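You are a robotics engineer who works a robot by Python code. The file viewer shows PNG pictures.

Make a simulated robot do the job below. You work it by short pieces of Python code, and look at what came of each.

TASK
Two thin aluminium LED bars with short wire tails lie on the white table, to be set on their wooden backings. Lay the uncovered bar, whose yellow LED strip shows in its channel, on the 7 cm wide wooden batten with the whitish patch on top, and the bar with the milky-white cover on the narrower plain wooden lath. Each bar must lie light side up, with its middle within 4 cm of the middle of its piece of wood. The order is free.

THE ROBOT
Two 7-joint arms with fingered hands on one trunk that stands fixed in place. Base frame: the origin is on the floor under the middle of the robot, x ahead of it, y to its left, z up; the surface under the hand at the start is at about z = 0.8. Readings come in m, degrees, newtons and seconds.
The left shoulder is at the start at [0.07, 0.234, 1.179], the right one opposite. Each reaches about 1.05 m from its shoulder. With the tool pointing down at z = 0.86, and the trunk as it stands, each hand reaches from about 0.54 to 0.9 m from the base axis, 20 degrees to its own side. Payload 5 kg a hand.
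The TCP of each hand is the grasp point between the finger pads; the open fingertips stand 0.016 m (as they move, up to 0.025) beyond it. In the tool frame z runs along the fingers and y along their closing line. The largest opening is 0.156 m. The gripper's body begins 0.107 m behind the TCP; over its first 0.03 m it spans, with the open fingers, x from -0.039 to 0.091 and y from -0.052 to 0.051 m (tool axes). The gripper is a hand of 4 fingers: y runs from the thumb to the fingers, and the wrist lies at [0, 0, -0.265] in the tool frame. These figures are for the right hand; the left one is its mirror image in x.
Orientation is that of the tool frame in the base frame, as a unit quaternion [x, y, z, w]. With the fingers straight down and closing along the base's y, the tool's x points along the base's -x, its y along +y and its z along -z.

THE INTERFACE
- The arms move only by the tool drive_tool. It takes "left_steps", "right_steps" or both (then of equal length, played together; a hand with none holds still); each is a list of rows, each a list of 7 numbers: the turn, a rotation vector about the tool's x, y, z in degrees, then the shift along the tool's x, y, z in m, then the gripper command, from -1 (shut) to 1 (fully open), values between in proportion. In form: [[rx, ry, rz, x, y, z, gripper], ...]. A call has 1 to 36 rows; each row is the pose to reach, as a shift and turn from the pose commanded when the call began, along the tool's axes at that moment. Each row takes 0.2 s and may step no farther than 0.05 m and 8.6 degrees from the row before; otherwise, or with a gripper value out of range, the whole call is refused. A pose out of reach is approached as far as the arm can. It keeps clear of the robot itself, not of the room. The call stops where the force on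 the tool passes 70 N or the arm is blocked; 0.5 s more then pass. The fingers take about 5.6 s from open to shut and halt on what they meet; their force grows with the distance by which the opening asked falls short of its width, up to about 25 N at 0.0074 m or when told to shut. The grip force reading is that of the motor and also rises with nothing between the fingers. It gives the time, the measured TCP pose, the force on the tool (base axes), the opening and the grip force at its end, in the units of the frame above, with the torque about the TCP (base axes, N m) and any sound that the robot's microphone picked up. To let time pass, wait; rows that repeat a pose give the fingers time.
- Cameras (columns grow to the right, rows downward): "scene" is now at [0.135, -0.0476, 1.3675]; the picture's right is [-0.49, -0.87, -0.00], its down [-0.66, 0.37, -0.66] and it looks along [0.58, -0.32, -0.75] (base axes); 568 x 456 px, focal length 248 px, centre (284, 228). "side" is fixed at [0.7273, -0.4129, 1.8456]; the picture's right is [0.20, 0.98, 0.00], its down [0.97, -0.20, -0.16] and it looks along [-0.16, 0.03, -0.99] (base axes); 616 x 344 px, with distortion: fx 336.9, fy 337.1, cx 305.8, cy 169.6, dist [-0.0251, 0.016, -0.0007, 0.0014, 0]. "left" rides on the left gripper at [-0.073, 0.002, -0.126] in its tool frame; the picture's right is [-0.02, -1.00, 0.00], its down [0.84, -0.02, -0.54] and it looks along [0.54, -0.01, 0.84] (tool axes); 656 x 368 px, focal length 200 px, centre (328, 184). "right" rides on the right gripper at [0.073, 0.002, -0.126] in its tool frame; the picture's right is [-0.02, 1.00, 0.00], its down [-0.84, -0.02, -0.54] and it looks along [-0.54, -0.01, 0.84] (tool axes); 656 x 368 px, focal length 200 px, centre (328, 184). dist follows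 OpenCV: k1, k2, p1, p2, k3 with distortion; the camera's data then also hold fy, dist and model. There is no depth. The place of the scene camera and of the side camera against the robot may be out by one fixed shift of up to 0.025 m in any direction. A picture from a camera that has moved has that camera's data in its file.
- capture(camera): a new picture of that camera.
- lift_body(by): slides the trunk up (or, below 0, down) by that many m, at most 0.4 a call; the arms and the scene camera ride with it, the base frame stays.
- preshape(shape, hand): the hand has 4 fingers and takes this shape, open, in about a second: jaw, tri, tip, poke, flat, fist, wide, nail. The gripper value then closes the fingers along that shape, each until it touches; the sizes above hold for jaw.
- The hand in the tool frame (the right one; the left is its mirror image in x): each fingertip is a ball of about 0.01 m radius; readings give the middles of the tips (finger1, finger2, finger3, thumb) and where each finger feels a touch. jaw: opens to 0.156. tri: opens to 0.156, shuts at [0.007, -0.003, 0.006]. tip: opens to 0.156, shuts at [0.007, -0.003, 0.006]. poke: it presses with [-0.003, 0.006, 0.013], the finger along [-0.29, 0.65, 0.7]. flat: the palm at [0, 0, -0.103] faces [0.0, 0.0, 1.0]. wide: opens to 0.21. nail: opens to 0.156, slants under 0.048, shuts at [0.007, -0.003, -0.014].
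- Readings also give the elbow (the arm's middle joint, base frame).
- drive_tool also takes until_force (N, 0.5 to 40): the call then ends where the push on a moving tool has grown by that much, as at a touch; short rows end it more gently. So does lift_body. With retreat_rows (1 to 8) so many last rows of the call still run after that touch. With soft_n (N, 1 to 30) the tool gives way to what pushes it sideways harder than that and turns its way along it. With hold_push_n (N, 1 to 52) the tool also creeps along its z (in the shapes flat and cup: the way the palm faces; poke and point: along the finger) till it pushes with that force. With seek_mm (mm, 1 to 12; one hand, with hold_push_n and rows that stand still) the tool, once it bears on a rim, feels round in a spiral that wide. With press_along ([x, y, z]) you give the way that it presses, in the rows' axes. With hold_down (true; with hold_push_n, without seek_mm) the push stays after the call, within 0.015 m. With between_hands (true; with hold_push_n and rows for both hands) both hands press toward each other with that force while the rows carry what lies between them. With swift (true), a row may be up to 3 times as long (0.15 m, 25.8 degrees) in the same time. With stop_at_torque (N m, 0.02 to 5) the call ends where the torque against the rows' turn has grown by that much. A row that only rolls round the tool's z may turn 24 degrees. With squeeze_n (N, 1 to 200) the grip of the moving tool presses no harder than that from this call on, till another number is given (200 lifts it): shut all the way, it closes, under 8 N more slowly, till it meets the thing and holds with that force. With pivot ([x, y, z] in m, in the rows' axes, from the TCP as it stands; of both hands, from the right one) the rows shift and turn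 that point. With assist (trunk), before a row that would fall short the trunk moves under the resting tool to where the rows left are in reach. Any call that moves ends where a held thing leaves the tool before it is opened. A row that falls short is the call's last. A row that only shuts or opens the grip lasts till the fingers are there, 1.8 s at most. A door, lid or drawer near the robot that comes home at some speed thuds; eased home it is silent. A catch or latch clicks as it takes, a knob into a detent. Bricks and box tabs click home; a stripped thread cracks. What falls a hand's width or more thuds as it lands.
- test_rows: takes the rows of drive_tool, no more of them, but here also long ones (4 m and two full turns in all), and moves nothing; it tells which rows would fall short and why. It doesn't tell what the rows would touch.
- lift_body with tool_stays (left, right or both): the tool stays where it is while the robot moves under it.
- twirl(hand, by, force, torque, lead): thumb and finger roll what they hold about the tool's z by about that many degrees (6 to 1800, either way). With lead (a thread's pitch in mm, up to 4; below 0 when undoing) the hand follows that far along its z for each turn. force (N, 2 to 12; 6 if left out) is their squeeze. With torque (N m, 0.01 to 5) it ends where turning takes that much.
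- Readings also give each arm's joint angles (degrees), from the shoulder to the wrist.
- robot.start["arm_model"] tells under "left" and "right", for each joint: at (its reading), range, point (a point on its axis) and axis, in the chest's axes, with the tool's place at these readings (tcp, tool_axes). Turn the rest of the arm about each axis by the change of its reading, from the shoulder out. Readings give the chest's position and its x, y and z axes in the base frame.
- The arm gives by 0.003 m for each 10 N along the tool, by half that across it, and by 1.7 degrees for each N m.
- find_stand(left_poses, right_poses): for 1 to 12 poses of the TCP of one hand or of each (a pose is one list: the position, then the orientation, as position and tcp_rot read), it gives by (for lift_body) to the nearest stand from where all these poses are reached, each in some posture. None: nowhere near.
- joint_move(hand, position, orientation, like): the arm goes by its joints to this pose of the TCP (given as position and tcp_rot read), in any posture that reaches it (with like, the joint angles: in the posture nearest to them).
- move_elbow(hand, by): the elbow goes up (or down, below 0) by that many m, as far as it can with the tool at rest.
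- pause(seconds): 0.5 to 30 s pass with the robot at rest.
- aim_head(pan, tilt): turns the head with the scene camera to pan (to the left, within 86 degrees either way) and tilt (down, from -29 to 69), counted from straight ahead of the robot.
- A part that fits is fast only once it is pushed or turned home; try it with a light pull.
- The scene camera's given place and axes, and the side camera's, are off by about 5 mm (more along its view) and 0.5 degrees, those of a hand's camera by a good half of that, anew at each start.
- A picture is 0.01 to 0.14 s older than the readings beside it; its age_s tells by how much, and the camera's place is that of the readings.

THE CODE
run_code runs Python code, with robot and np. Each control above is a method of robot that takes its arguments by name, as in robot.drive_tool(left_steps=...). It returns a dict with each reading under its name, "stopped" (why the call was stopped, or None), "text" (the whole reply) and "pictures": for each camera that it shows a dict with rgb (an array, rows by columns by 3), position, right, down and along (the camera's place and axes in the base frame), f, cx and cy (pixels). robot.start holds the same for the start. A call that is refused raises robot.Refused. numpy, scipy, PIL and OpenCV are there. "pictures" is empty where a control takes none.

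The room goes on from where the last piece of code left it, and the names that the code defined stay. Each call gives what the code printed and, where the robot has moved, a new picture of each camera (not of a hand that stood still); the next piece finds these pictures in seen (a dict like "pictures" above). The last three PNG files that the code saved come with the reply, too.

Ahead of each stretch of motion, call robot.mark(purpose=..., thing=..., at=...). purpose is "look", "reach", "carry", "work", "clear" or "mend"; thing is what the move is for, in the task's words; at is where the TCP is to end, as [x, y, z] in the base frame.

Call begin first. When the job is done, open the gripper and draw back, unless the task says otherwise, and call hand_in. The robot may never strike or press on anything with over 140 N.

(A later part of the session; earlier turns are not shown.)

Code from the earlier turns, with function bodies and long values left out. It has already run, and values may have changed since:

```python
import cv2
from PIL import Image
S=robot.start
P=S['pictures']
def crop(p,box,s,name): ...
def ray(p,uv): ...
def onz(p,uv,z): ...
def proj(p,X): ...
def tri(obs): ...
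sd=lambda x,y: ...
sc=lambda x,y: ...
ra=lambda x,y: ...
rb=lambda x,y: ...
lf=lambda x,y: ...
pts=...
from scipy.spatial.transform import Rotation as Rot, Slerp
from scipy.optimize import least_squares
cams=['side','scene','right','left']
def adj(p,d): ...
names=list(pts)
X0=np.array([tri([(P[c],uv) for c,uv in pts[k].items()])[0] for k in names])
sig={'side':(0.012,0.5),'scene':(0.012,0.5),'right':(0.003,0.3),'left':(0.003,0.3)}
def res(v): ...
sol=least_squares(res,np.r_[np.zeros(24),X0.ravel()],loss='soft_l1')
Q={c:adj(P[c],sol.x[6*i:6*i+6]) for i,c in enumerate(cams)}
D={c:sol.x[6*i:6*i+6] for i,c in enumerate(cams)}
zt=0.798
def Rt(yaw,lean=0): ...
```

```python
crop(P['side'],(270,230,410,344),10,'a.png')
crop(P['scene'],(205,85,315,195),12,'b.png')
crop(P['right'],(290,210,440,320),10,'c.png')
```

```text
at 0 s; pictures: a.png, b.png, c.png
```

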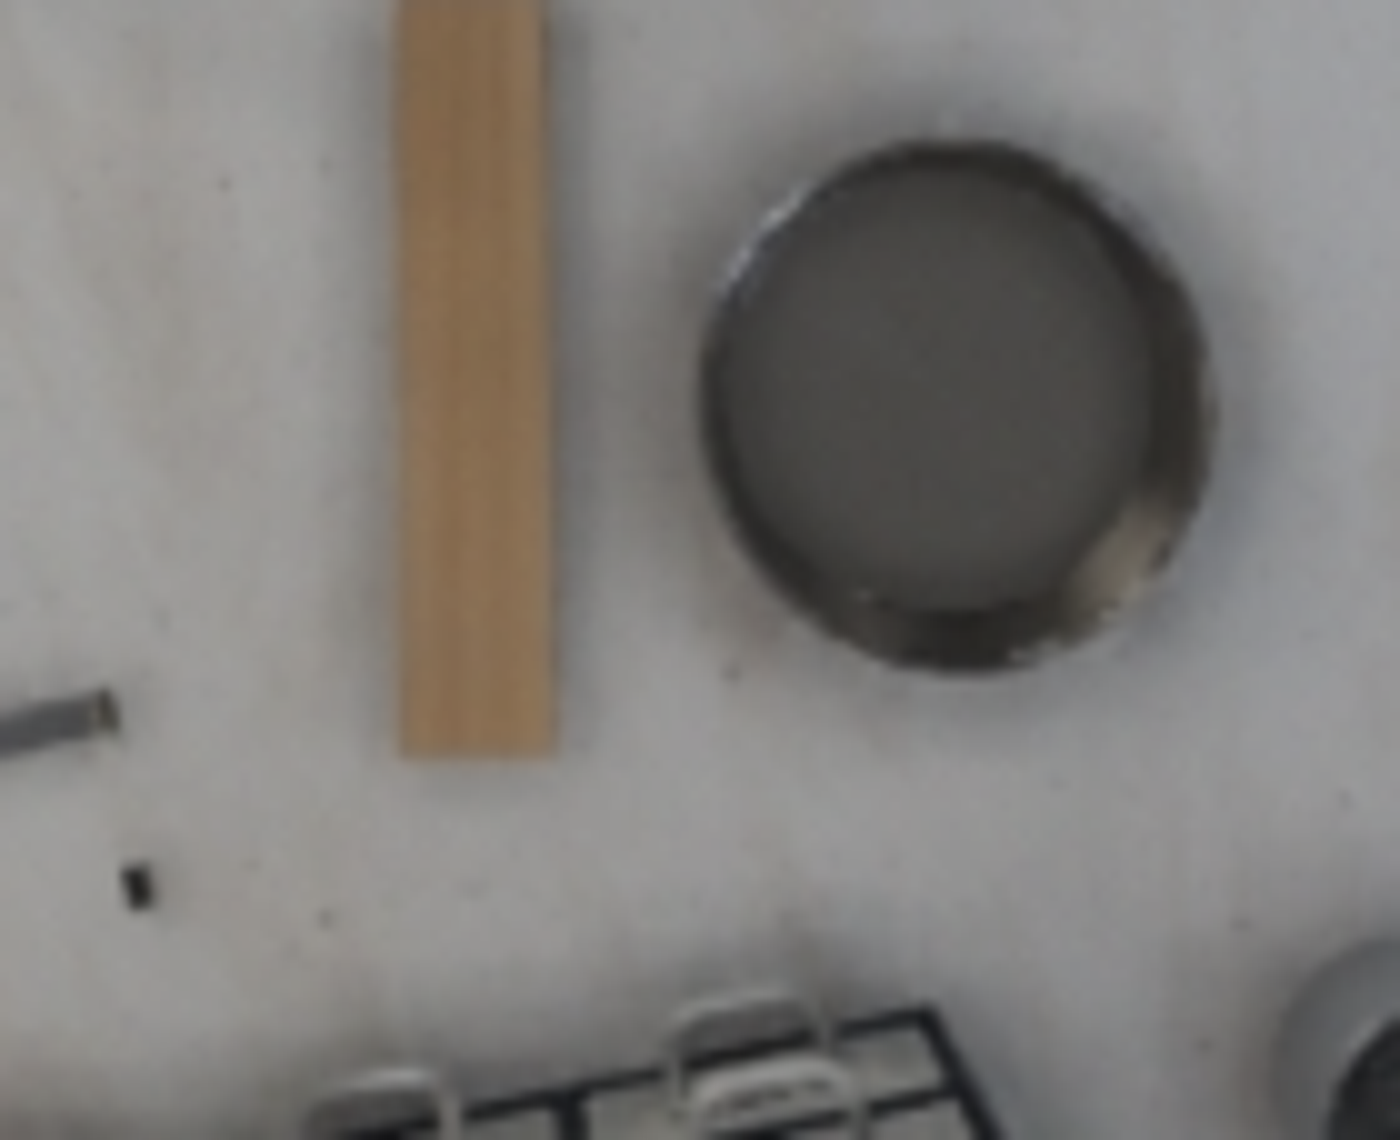

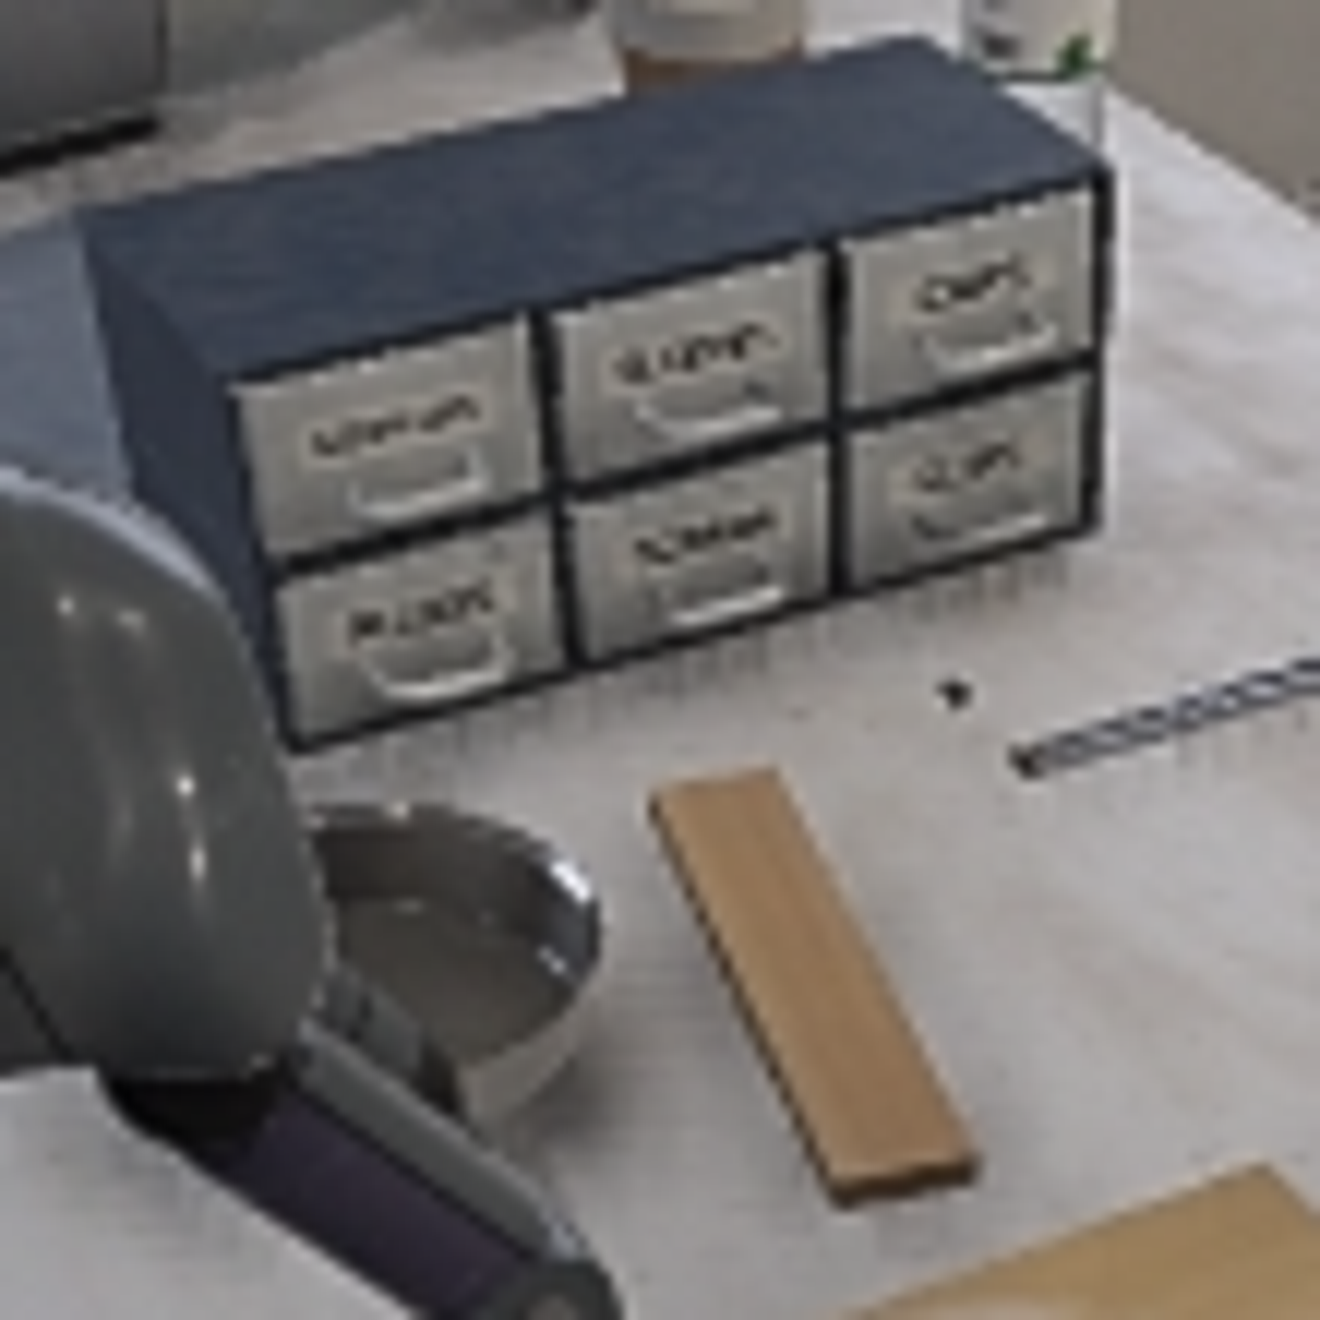

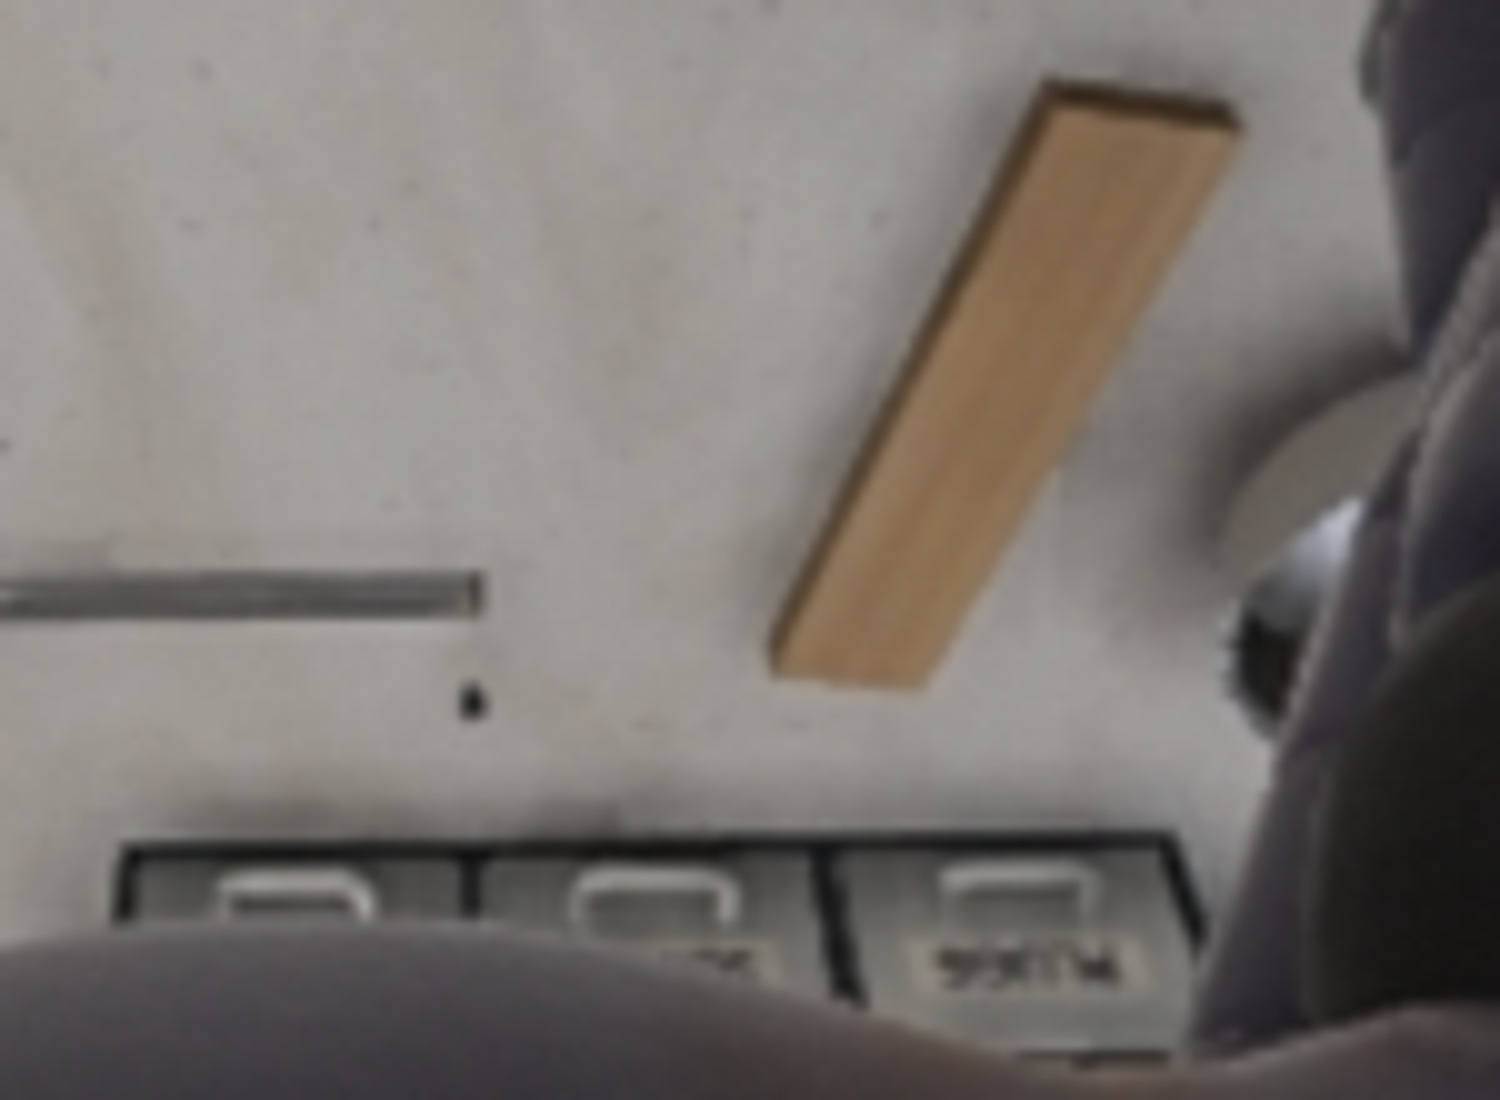

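```python
s2=lambda x,y:(270+x/10,230+y/10); c2=lambda x,y:(205+x/12,85+y/12); r2=lambda x,y:(290+x/10,210+y/10)
print('cab corner',tri([(Q['side'],s2(935,1005)),(Q['scene'],c2(292,756)),(Q['right'],r2(1175,830))]))
print('handle1',tri([(Q['side'],s2(742,995)),(Q['scene'],c2(447,688)),(Q['right'],r2(1015,876))]))
print('handle2',tri([(Q['side'],s2(375,1082)),(Q['scene'],c2(727,606)),(Q['right'],r2(650,880))]))
print('handle1 up',tri([(Q['side'],s2(770,1065)),(Q['scene'],c2(420,500))]))
for uv in [(295,1130),(460,1100),(668,1050),(830,1015)]: print(onz(Q['side'],s2(*uv),0.826))
print('cab bottom',onz(Q['side'],s2(565,1087),0.795),onz(Q['right'],r2(822,838),0.795))
for z in (0.83,0.84,0.85,0.86):
    c=onz(Q['side'],s2(958,408),z); e=onz(Q['side'],s2(698,400),z); r=np.linalg.norm(c-e)
    ring=c+r*np.array([[np.cos(a),np.sin(a),0] for a in np.linspace(0,6.28,100)])
    uv=(proj(Q['scene'],ring)-[205,85])*12
    print(z,c,r,uv[uv[:,0].argmax()],uv[uv[:,1].argmin()])
# rectified strips of the bars
def strip(p,a,b,z,half=0.025,ext=0.06,res=0.00025):
    a=np.array(a[:2]);b=np.array(b[:2]);L=np.linalg.norm(b-a);u=(b-a)/L;n=np.array([-u[1],u[0]])
    s=np.arange(-0.02,L+ext,res);t=np.arange(half,-half,-res)
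    G=a+s[None,:,None]*u+t[:,None,None]*n
    X=np.concatenate([G,np.full(G.shape[:2]+(1,),z)],2).reshape(-1,3)
    uv=(proj(p,X)-0.5).reshape(G.shape).astype(np.float32)
    return cv2.remap(p['rgb'],uv[...,0],uv[...,1],cv2.INTER_CUBIC)
B=dict(zip(names,sol.x[24:].reshape(-1,3)))
Image.fromarray(np.vstack([strip(Q[c],B['Y_far'],B['Y_wire'],0.80) for c in cams])).save('a.png')
Image.fromarray(np.vstack([strip(Q[c],B['W_far'],B['W_wire'],0.801) for c in cams[:3]])).save('b.png')
print('plugY top',tri([(Q['left'],lf(1325,125)),(Q['right'],rb(170,484))]))
print('plugW top',tri([(Q['left'],lf(1600,20)),(Q['right'],ra(1374,478))]))
```

```text
cab corner (array([ 1.0565, -0.309 ,  0.797 ]), array([0.0002, 0.0003, 0.0005]))
handle1 (array([ 1.038 , -0.3649,  0.8178]), array([0.0022, 0.0029, 0.0039]))
handle2 (array([ 1.0393, -0.4738,  0.8179]), array([0.0021, 0.0025, 0.0038]))
handle1 up (array([ 1.035 , -0.3625,  0.8856]), array([0.0019, 0.0019]))
[ 1.043 -0.497  0.826]
[ 1.0446 -0.4495  0.826 ]
[ 1.0435 -0.3888  0.826 ]
[ 1.0437 -0.3416  0.826 ]
cab bottom [ 1.0571 -0.4198  0.795 ] [ 1.0636 -0.4187  0.795 ]
0.83 [ 0.8872 -0.2678  0.83  ] 0.07567071734275785 [601.5551 951.9231] [381.7102 819.4213]
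0.84 [ 0.8856 -0.2692  0.84  ] 0.07492386196599253 [602.8262 925.3138] [383.1332 794.2391]
0.85 [ 0.884  -0.2707  0.85  ] 0.07417700658922735 [604.1201 898.2247] [384.5821 768.6002]
0.86 [ 0.8824 -0.2721  0.86  ] 0.07343015121246216 [605.4376 870.6428] [386.0574 742.4922]
plugY top (array([ 0.5629, -0.4358,  0.8083]), array([0.0011, 0.0011]))
plugW top (array([ 0.5869, -0.4948,  0.8076]), array([0.001, 0.001]))
at 0 s; pictures: a.png, b.png
```

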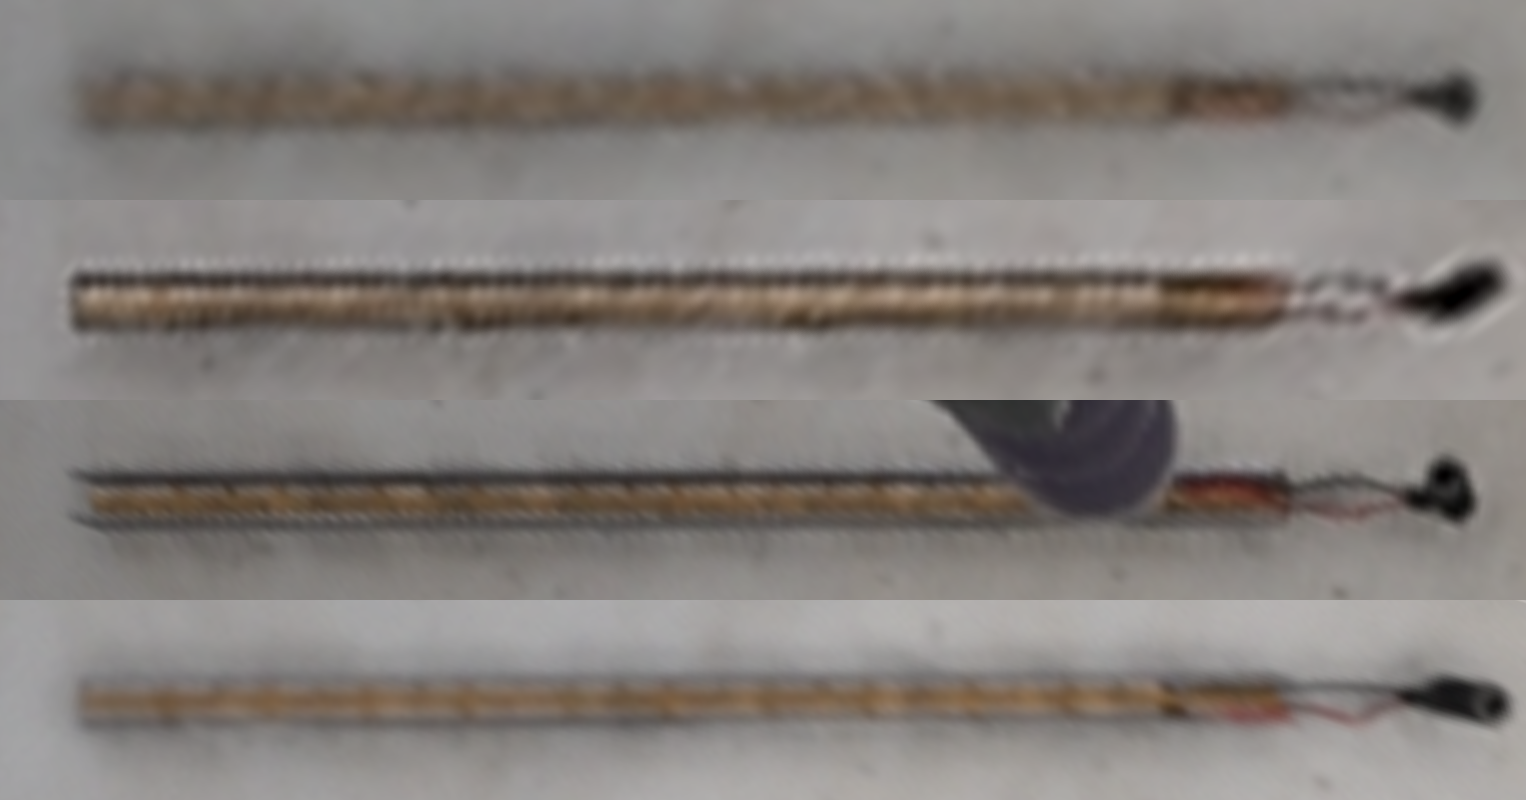

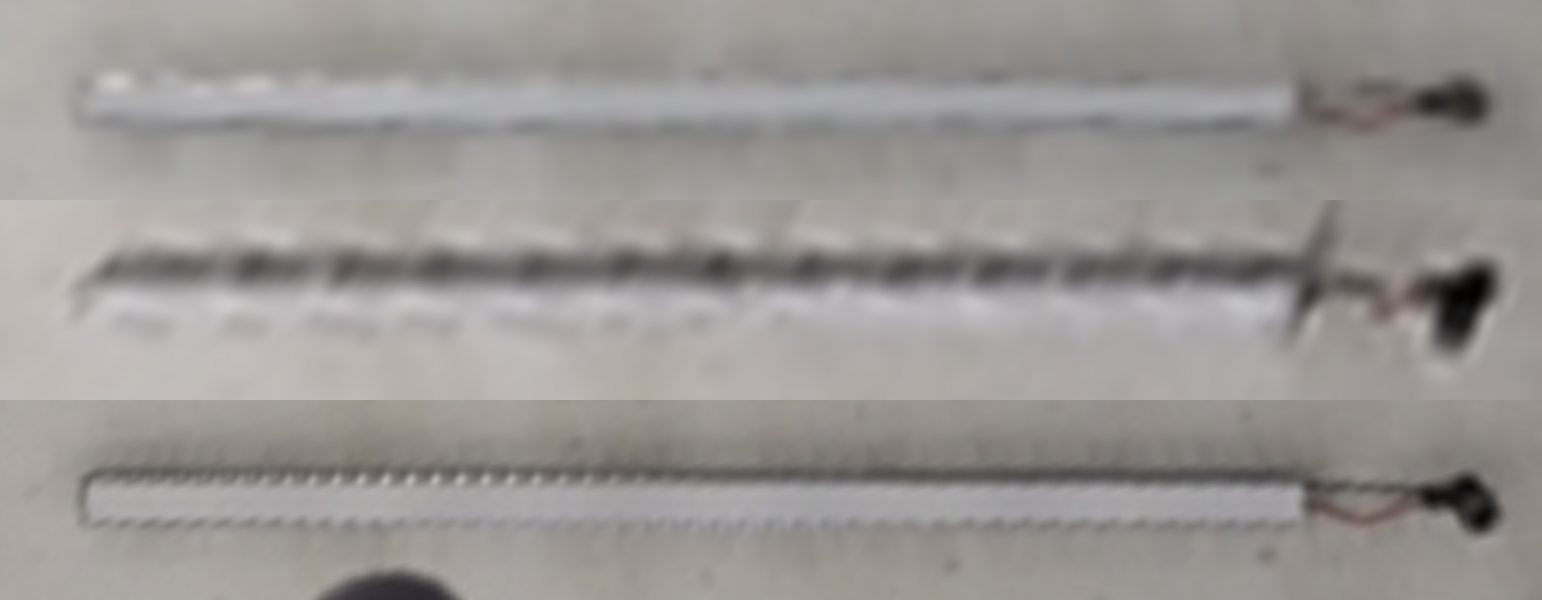

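```python
from scipy.special import comb
last=S
def G(w): return float(np.clip(2*w/0.156-1,-1,1))
def cur(): return np.array(last['right_position']),Rot.from_quat(last['right_tcp_rot'])
def rows_of(poses,g):
    p0,R0=cur()
    gs=np.broadcast_to(g,(len(poses),))
    return [[float(v) for v in list((R0.inv()*R).as_rotvec(degrees=True))+list(R0.inv().apply(np.array(p)-p0))+[gg]] for (p,R),gg in zip(poses,gs)]
def ease(t): t=np.clip(t,0,1); return t*t*(3-2*t)
def bez(ctrl,R1,n,r0=0,r1=1):
    p0,R0=cur();C=np.array([p0]+[np.array(c,float) for c in ctrl]);m=len(C)-1
    sl=Slerp([0,1],Rot.concatenate([R0,R1]));out=[]
    for i in range(1,n+1):
        s=ease(i/n)
        out.append((sum(comb(m,k)*s**k*(1-s)**(m-k)*C[k] for k in range(m+1)),sl(float(ease((i/n-r0)/(r1-r0))))))
    return out
def show(r):
    global last
    last=r
    print('stopped:',r['stopped'])
    print('\n'.join(l for l in r['text'].split('\n') if not l.startswith(('left_','chest axes','head'))))
PIN=np.array([0.007,-0.003,-0.004])
uY=B['Y_wire']-B['Y_far'];uY[2]=0;uY/=np.linalg.norm(uY)
gY=(B['Y_wire']+B['Y_far'])/2+0.01*uY
yawY=np.degrees(np.arctan2(uY[1],uY[0]));RY=Rt(yawY)
tgt=np.array([gY[0],gY[1],0.835])-RY.apply(PIN)
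print(gY,yawY,tgt)
path=bez([tgt+[0,0,0.09],tgt],RY,24,0,0.9)
t=robot.test_rows(right_steps=rows_of(path,G(0.024)))['text'];print(t)
if 'every row is in reach' in t:
    robot.mark(purpose='reach',thing='uncovered LED bar',at=[float(tgt[0]),float(tgt[1]),0.799])
    last=robot.preshape(shape='nail',hand='right')
    path=bez([tgt+[0,0,0.09],tgt],RY,24,0,0.9)
    show(robot.drive_tool(right_steps=rows_of(path,G(0.024))))
```

```text
[ 0.5036 -0.263   0.7997] -71.36117765269013 [ 0.4985 -0.2573  0.831 ]
every row is in reach
right fingertips at the last pose, as now bent (base frame): [[0.423, -0.306, 0.825], [0.409, -0.265, 0.825], [0.574, -0.209, 0.825], [0.588, -0.251, 0.825]]
stopped: None
t: 6.0
right_position: [0.4982, -0.2578, 0.8321]
right_tcp_rot: [0.811, -0.585, -0.001, 0.001]
right_contact_force: [0.3, -0.6, 0.0]
right_torque: [0.03, 0.0, 0.02]
right_gripper_width: 0.0226
right_grip_force: 0.1
right_shape: nail
right_fingertips: [[0.0224, 0.0209, -0.0139], [-0.0219, 0.0208, -0.0133], [-0.0213, -0.0208, -0.0134], [0.0222, -0.0208, -0.0135]]
right_joint angles: [-40.7, 129.2, 18.8, 113.3, -70.6, 54.4, 18.9]
right_elbow: [0.2443, -0.5003, 1.3304]
right joints allow a turn about the tool's z of: [160.0, -190.0]
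trunk travel left (down, up): [-0.565, 0.375]
chest position: [0.0011, 0.0, 1.1786]
at 6 s; pictures: scene, right, side
```

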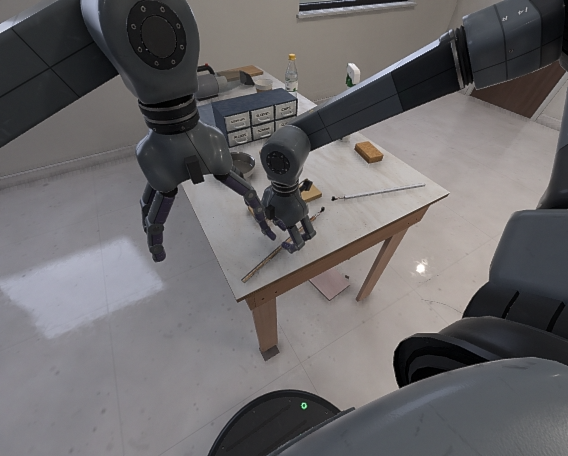

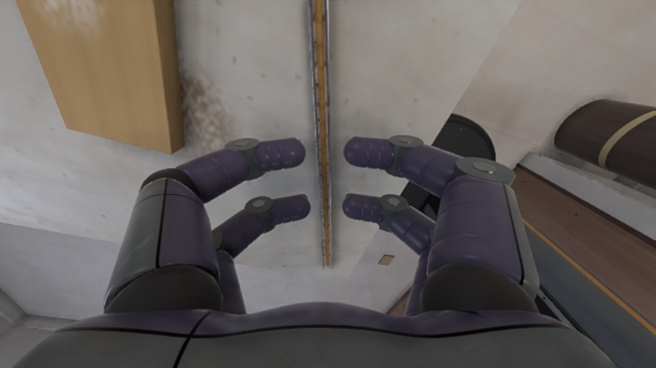

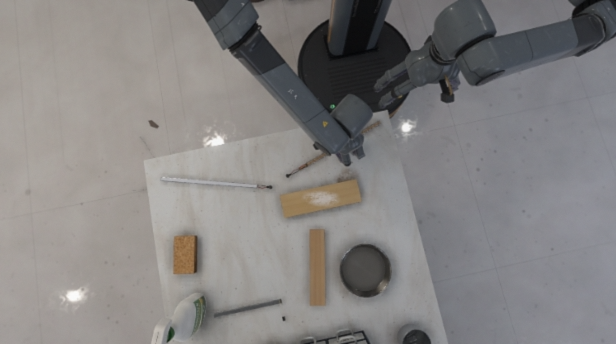

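```python
H1=seen['right'];S1=dict(seen)
crop(H1,(220,0,440,280),5,'a.png')
p,R=cur()
tips=p+R.apply(np.array(last['right_fingertips']))
print(tips);print((proj(H1,tips)-[220,0])*5)
print((proj(H1,np.array([B['Y_far'],gY,gY+0.08*uY]))-[220,0])*5)
print({k:v for k,v in H1.items() if k!='rgb'})
```

```text
[[ 0.4855 -0.2856  0.846 ]
 [ 0.4716 -0.2436  0.8455]
 [ 0.5113 -0.231   0.8455]
 [ 0.525  -0.2723  0.8455]]
[[ 719.7809  777.7679]
 [ 695.596  1057.1409]
 [ 407.7592 1059.4451]
 [ 373.4215  785.1515]]
[[ 547.5358 1337.0596]
 [ 525.0846  750.024 ]
 [ 502.124   149.9165]]
{'position': array([ 0.5212, -0.3277,  0.9557]), 'right': array([-0.956 , -0.2934,  0.0024]), 'down': array([-0.2451,  0.8029,  0.5433]), 'along': array([-0.1614,  0.5188, -0.8395]), 'f': 199.6, 'cx': 328.0, 'cy': 184.0, 'age_s': 0.031}
at 6 s; pictures: a.png
```

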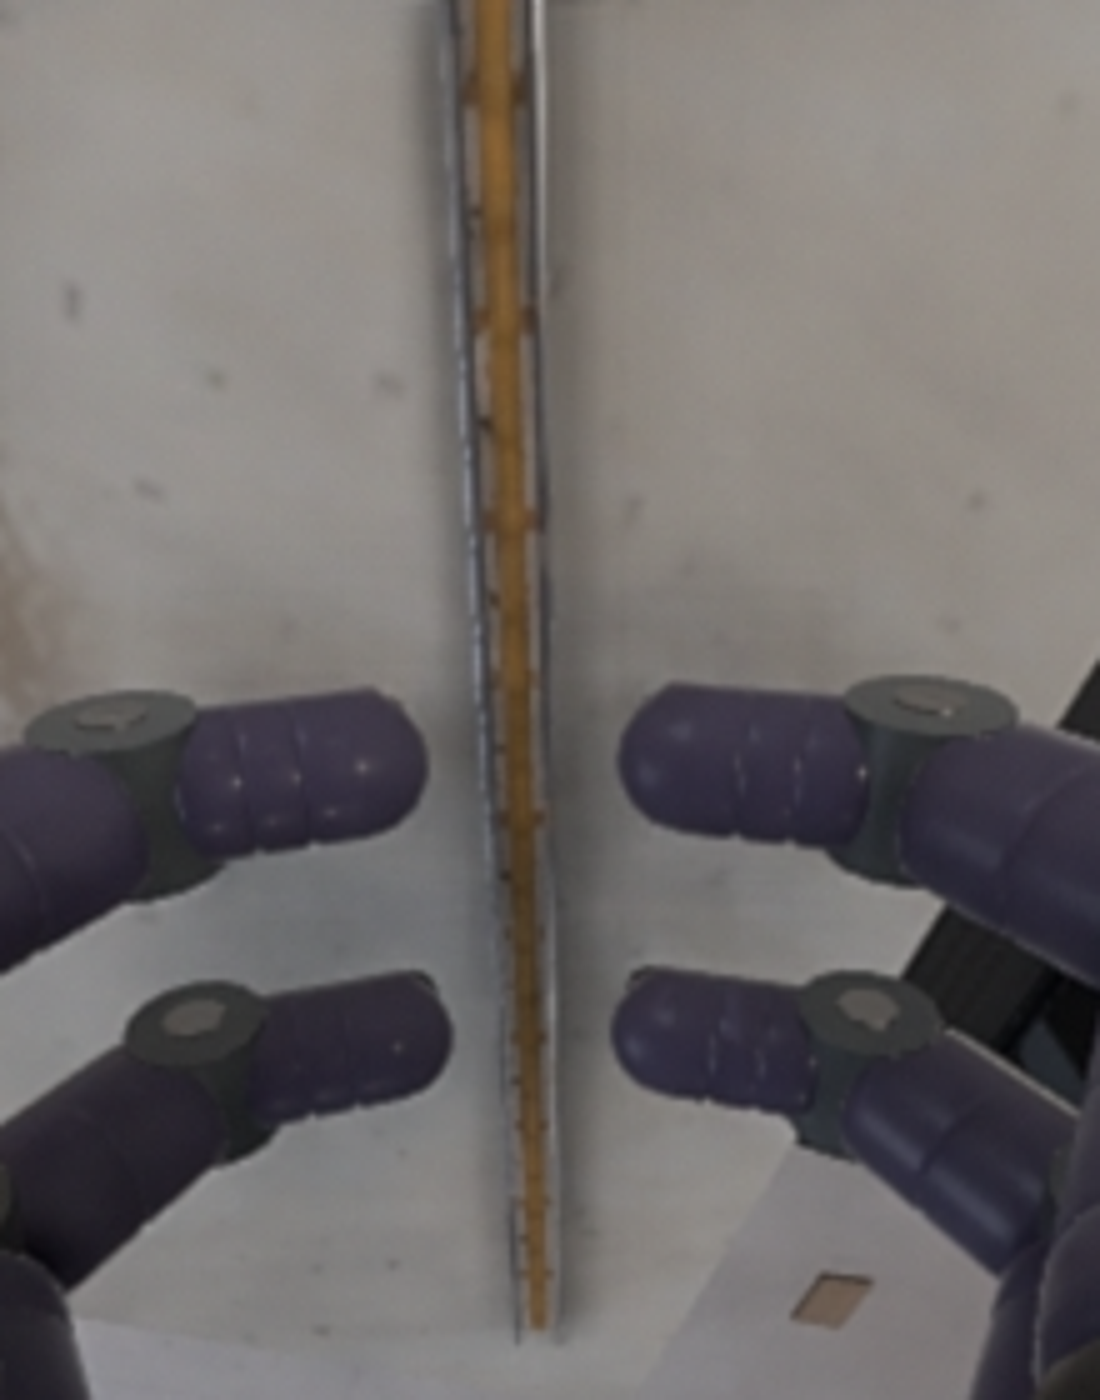

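```python
def adjc(p,d):
    M=np.stack([p['right'],p['down'],p['along']],1)
    return adj(p,np.r_[M@d[:3],M@d[3:]])
h1=lambda x,y:(220+x/5,y/5)
OBS={k:[(c,P[c],uv) for c,uv in o.items()] for k,o in pts.items()}
OBS['speck'].append(('right',H1,h1(71,301)))
OBS['Y_far'].append(('right',H1,h1(539,1337)))
OBS['bat_fl']=[('side',P['side'],sd(1107,507)),('right',H1,(66.5,128))]
OBS['bat_nl']=[('side',P['side'],sd(1082,396)),('right',H1,(171,154))]
OBS['cab']=[('side',P['side'],s2(935,1005)),('scene',P['scene'],c2(292,756)),('right',P['right'],r2(1175,830))]
FIX=[('right',H1,(tips[0]+tips[3])/2,h1(524,763),np.array([0.3,1.0])),('right',H1,(tips[1]+tips[2])/2,h1(533,1035),np.array([0.3,1.0]))]
ZP={}
def ba():
    global D,B
    nm=list(OBS);X0=np.array([tri([(p,uv) for c,p,uv in OBS[k]])[0] for k in nm])
    def res(v):
        r=[];d={c:v[6*i:6*i+6] for i,c in enumerate(cams)}
        for c in cams: r+=list(d[c][:3]/sig[c][0])+list(d[c][3:]/np.radians(sig[c][1]))
        for k,x in zip(nm,v[24:].reshape(-1,3)):
            for c,p,uv in OBS[k]: r+=list((proj(adjc(p,d[c]),x)[0]-uv)/0.5)
            if k in ZP: r.append((x[2]-ZP[k])/0.001)
        for c,p,X,uv,s in FIX: r+=list((proj(adjc(p,d[c]),X)[0]-uv)/s)
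        return np.array(r)
    s=least_squares(res,np.r_[np.zeros(24),X0.ravel()],loss='soft_l1')
    D={c:s.x[6*i:6*i+6] for i,c in enumerate(cams)};B=dict(zip(nm,s.x[24:].reshape(-1,3)))
    for c in cams: print(c,D[c][:3],np.degrees(D[c][3:]))
    for k in nm: print(k,B[k])
    print('rms',np.sqrt(np.mean(res(s.x)[24:]**2)),res(s.x)[-2*len(FIX):])
ba()
Hc=adjc(H1,D['right'])
for uv in [(441,10),(547,10),(480,750),(555,750),(518,1340),(560,1340)]:
    X=onz(Hc,h1(*uv),0.802);print(X,R.inv().apply(X-p))
```

```text
side [-0.003  -0.0047  0.0129] [-0.0049  0.2617  0.1444]
scene [ 0.003  -0.0023  0.0081] [-0.5546  0.1814  0.3728]
right [0.0017 0.0023 0.0014] [-0.3048  0.4295  0.0595]
left [ 0.0037 -0.0026 -0.0012] [ 0.1516 -0.0052  0.027 ]
Y_far [ 0.4559 -0.1144  0.8061]
Y_wire [ 0.5508 -0.3958  0.8056]
W_far [ 0.4931 -0.8208  0.8023]
W_wire [ 0.5763 -0.5319  0.8071]
cornerL [ 0.4204 -0.0813  0.8019]
cornerR [ 0.4221 -0.8693  0.795 ]
bat_nr [ 0.6198 -0.4694  0.816 ]
bat_fr [ 0.6886 -0.4682  0.8172]
lath_nr [ 0.7373 -0.4016  0.8113]
lath_nl [ 0.7461 -0.3593  0.8112]
lath_fr [ 0.9499 -0.4448  0.812 ]
lath_fl [ 0.9592 -0.4026  0.8121]
speck [ 0.565  -0.2301  0.801 ]
bat_fl [ 0.6866 -0.2257  0.8094]
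bat_nl [ 0.6152 -0.2269  0.8113]
cab [ 1.0512 -0.3097  0.8036]
rms 19.70041760970178 [ 0.1545 -1.5997 -0.2118  0.64  ]
[ 0.5357 -0.3463  0.802 ] [ 0.0958 -0.0077  0.03  ]
[ 0.524  -0.3499  0.802 ] [0.0956 0.0045 0.0301]
[ 0.5071 -0.2591  0.802 ] [ 0.0041 -0.0081  0.0301]
[ 0.4952 -0.2627  0.802 ] [0.0038 0.0043 0.0301]
[ 0.4551 -0.1064  0.802 ] [-0.1572 -0.007   0.0302]
[ 0.4449 -0.1094  0.802 ] [-0.1576  0.0037  0.0302]
at 6 s; pictures: none, as the robot has not moved
```

```python
for k in OBS:
    print(k,[np.round(proj(adjc(pp,D[c]),B[k])[0]-uv,1).tolist() for c,pp,uv in OBS[k]])
OBS['speck'].pop()
crop(H1,(0,0,240,180),6,'a.png')
ba()
Hc=adjc(H1,D['right'])
for uv in [(441,10),(547,10),(480,750),(555,750),(518,1340),(560,1340)]:
    X=onz(Hc,h1(*uv),0.802);print(X,R.inv().apply(X-p))
for uv in [(71,301),(216,379),(387,383),(148,490),(632,510),(976,501),(1068,101)]:
    X=onz(Hc,h1(*uv),0.796);print(uv,X,(proj(adjc(P['left'],D['left']),X)-[320,0])*5,(proj(adjc(P['right'],D['right']),X)-[360,50])*5)
```

```text
Y_far [[0.2, -0.3], [0.2, -0.2], [0.1, -0.6], [0.1, 0.0], [-3.0, -0.3]]
Y_wire [[-0.4, 0.8], [0.1, -0.2], [0.2, 0.2], [-0.2, 0.2]]
W_far [[-0.0, 0.1], [-0.3, -0.1], [-0.1, -0.1]]
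W_wire [[0.1, -0.3], [-0.1, 0.1], [-0.2, 0.2]]
cornerL [[-0.4, 0.2], [-0.5, 0.0], [0.1, 0.2]]
cornerR [[0.2, -0.0], [0.4, 0.1], [-0.0, 0.1]]
bat_nr [[-0.3, 0.2], [0.1, 0.2], [0.2, 0.1]]
bat_fr [[0.1, -0.2], [-0.2, 0.1], [-0.2, 0.1]]
lath_nr [[-0.0, 0.1], [0.1, -0.1], [0.1, -0.1]]
lath_nl [[-0.2, 0.1], [0.1, 0.4], [0.1, 0.2]]
lath_fr [[0.2, -0.1], [-0.1, -0.1], [-0.2, 0.0]]
lath_fl [[-0.3, 0.0], [-0.1, 0.2], [0.1, 0.1]]
speck [[-0.2, 0.7], [0.3, -0.1], [-0.7, 0.4], [0.1, -0.7], [7.7, 101.0]]
bat_fl [[1.6, -0.5], [-0.0, -0.1]]
bat_nl [[1.0, -1.1], [-0.0, -0.2]]
cab [[-0.2, 0.1], [-0.0, -0.1], [0.2, -0.1]]
side [ 0.0021 -0.0047  0.0049] [ 0.1697 -0.0433  0.1522]
scene [-0.0006  0.0018  0.0004] [-0.4771  0.4947  0.0565]
right [ 0.0022  0.0025 -0.0044] [-0.057   0.1982 -0.2028]
left [ 0.0005  0.0006 -0.0005] [-0.0252  0.0643  0.007 ]
Y_far [ 0.4514 -0.1116  0.8054]
Y_wire [ 0.5472 -0.395   0.8049]
W_far [ 0.4897 -0.8242  0.8058]
W_wire [ 0.5734 -0.5328  0.8081]
cornerL [ 0.4154 -0.0787  0.8007]
cornerR [ 0.4181 -0.8731  0.7991]
bat_nr [ 0.6172 -0.4697  0.8166]
bat_fr [ 0.6865 -0.4684  0.8176]
lath_nr [ 0.7355 -0.4012  0.8112]
lath_nl [ 0.7442 -0.3585  0.8108]
lath_fr [ 0.9498 -0.4446  0.8114]
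lath_fl [ 0.9591 -0.402   0.8112]
speck [ 0.5603 -0.2278  0.8011]
bat_fl [ 0.6848 -0.2305  0.8179]
bat_nl [ 0.6158 -0.2304  0.8175]
cab [ 1.0517 -0.3084  0.8018]
rms 0.35514197749739024 [ 0.5301  0.3678 -0.437   0.2201]
[ 0.5377 -0.3503  0.802 ] [ 0.1002 -0.0084  0.03  ]
[ 0.5256 -0.354   0.802 ] [0.1    0.0042 0.0301]
[ 0.508  -0.2604  0.802 ] [ 0.0056 -0.0086  0.0301]
[ 0.4958 -0.2642  0.802 ] [0.0054 0.0042 0.0301]
[ 0.4545 -0.1041  0.802 ] [-0.1596 -0.0071  0.0302]
[ 0.444  -0.1074  0.802 ] [-0.1598  0.0039  0.0302]
(71, 301) [ 0.5803 -0.306   0.796 ] [[858.9038  38.8051]] [[495.2264 510.5405]]
(216, 379) [ 0.5597 -0.3023  0.796 ] [[813.7856 130.4789]] [[525.1513 457.1431]]
(387, 383) [ 0.5359 -0.3092  0.796 ] [[801.4221 229.2297]] [[529.7737 391.6072]]
(148, 490) [ 0.5677 -0.2841  0.796 ] [[764.0183  93.5711]] [[567.8377 477.4009]]
(632, 510) [ 0.4957 -0.3035  0.796 ] [[730.8156 376.3641]] [[592.3681 268.4284]]
(976, 501) [ 0.4453 -0.3206  0.796 ] [[721.5913 537.5156]] [[601.5397  89.3267]]
(1068, 101) [ 0.4593 -0.3667  0.796 ] [[867.4627 499.1042]] [[430.5578 145.4927]]
at 6 s; pictures: a.png
```

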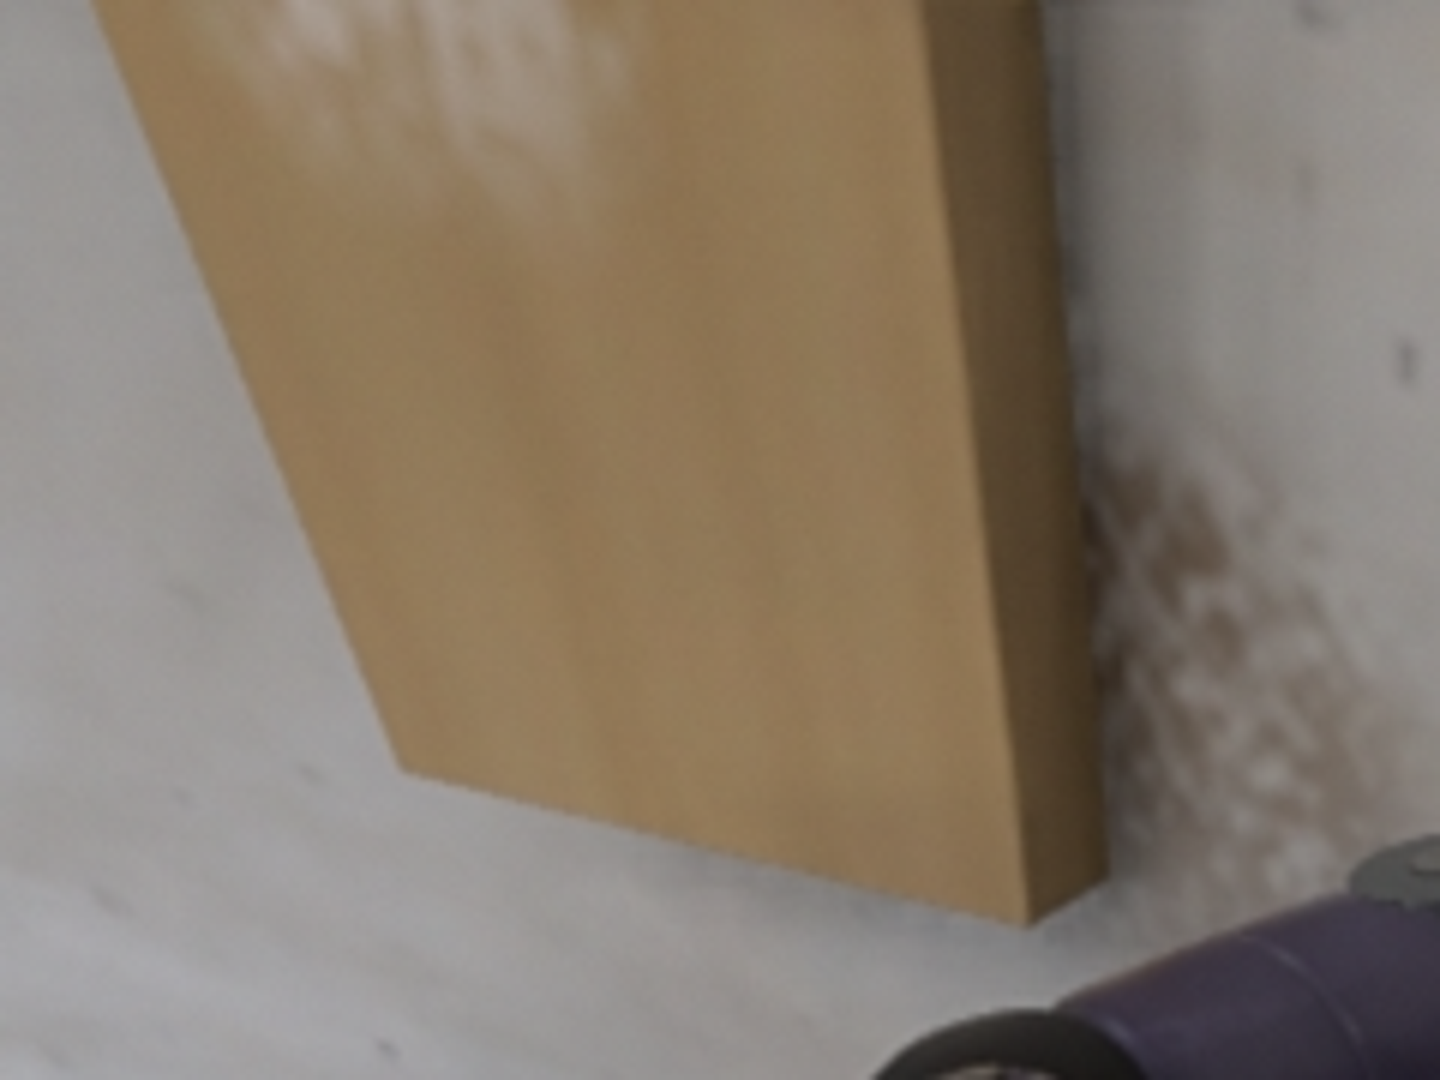

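```python
p,R=cur()
xy=(p+R.apply([0.006,-0.002,0]))[:2]
def down_path(xy,R1,zfast,zend,fast=0.005,slow=0.0015):
    p0,R0=cur();n=max(1,int(np.ceil((p0[2]-zfast)/fast)));sl=Slerp([0,1],Rot.concatenate([R0,R1]));out=[]
    for i in range(1,n+1):
        s=float(ease(i/max(1,n-1)))
        out.append((np.r_[p0[:2]+(xy-p0[:2])*s,p0[2]+(zfast-p0[2])*i/n],sl(s)))
    for z in np.arange(zfast-slow,zend-1e-6,-slow): out.append((np.r_[xy,z],R1))
    return out
robot.mark(purpose='reach',thing='uncovered LED bar',at=[float(xy[0]),float(xy[1]),0.796])
show(robot.drive_tool(right_steps=rows_of(down_path(xy,RY,0.803,0.786),G(0.024)),until_force=3))
```

```text
stopped: stopped in row 12 (right hand): the force on the tool changed by as much as was asked; the commanded pose now lies on the row's line, as far along as the tool got
t: 9.0
right_position: [0.5034, -0.2621, 0.7951]
right_tcp_rot: [0.813, -0.582, -0.001, 0.0]
right_contact_force: [-0.2, -0.6, 0.7]
right_torque: [0.0, 0.05, 0.05]
right_gripper_width: 0.0234
right_grip_force: 0.0
right_shape: nail
right_fingertips: [[0.0224, 0.0209, -0.0139], [-0.0219, 0.0208, -0.0133], [-0.0213, -0.0208, -0.0134], [0.0221, -0.0224, -0.0144]]
right_touch: [-, -, [-0.0216, -0.0215, -0.0038], -]
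right_joint angles: [-45.8, 130.7, 18.8, 111.1, -71.8, 50.4, 18.6]
right_elbow: [0.265, -0.4942, 1.3211]
right joints allow a turn about the tool's z of: [160.0, -190.0]
trunk travel left (down, up): [-0.565, 0.375]
chest position: [0.001, 0.0, 1.1786]
stopped in row 12 (right hand): the force on the tool changed by as much as was asked; the commanded pose now lies on the row's line, as far along as the tool got
at 9 s; pictures: scene, right, side
```

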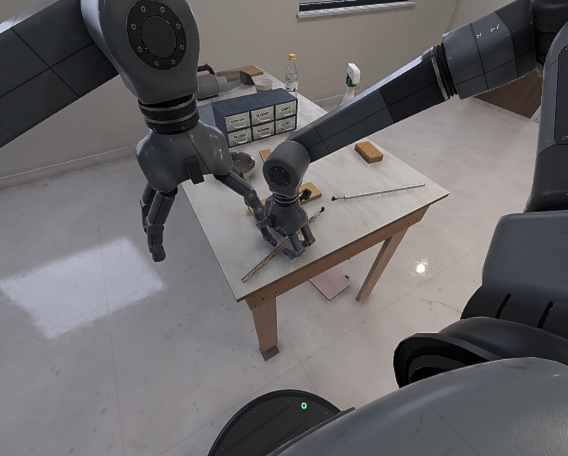

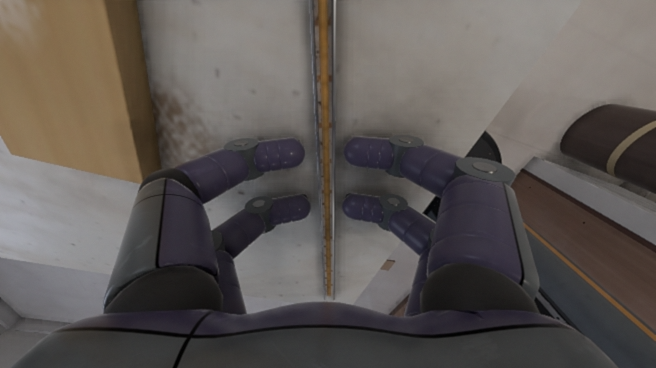

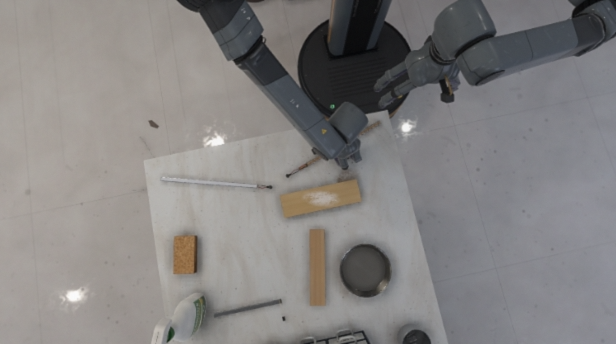

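```python
H2=seen['right']
show(robot.drive_tool(right_steps=[[0,0,0,0,0,0,-1]]*3,squeeze_n=6,hold_push_n=3))
crop(robot.capture(camera='right')['pictures']['right'],(220,0,440,310),4,'a.png')
```

```text
stopped: None
t: 10.6
right_position: [0.5035, -0.262, 0.7947]
right_tcp_rot: [0.813, -0.582, -0.001, 0.0]
right_contact_force: [-0.2, 0.2, 1.6]
right_mean force: [0.18, 0.07, 2.12]
right_torque: [0.03, 0.01, -0.07]
right_gripper_width: 0.0088
right_grip_force: 6.2
right_shape: nail
right_fingertips: [[0.0219, 0.0124, -0.0141], [-0.0222, 0.0126, -0.0146], [-0.0223, -0.0136, -0.014], [0.022, -0.0137, -0.0148]]
right_touch: [[0.0219, 0.0053, -0.012], [-0.0222, 0.0059, -0.0125], [-0.022, -0.0068, -0.0112], [0.0218, -0.0069, -0.012]]
right_joint angles: [-45.9, 130.7, 18.8, 111.0, -71.7, 50.4, 18.7]
right_elbow: [0.265, -0.4942, 1.3211]
right joints allow a turn about the tool's z of: [160.0, -190.0]
trunk travel left (down, up): [-0.565, 0.375]
chest position: [0.001, 0.0, 1.1786]
at 11 s; pictures: scene, right, side, a.png
```

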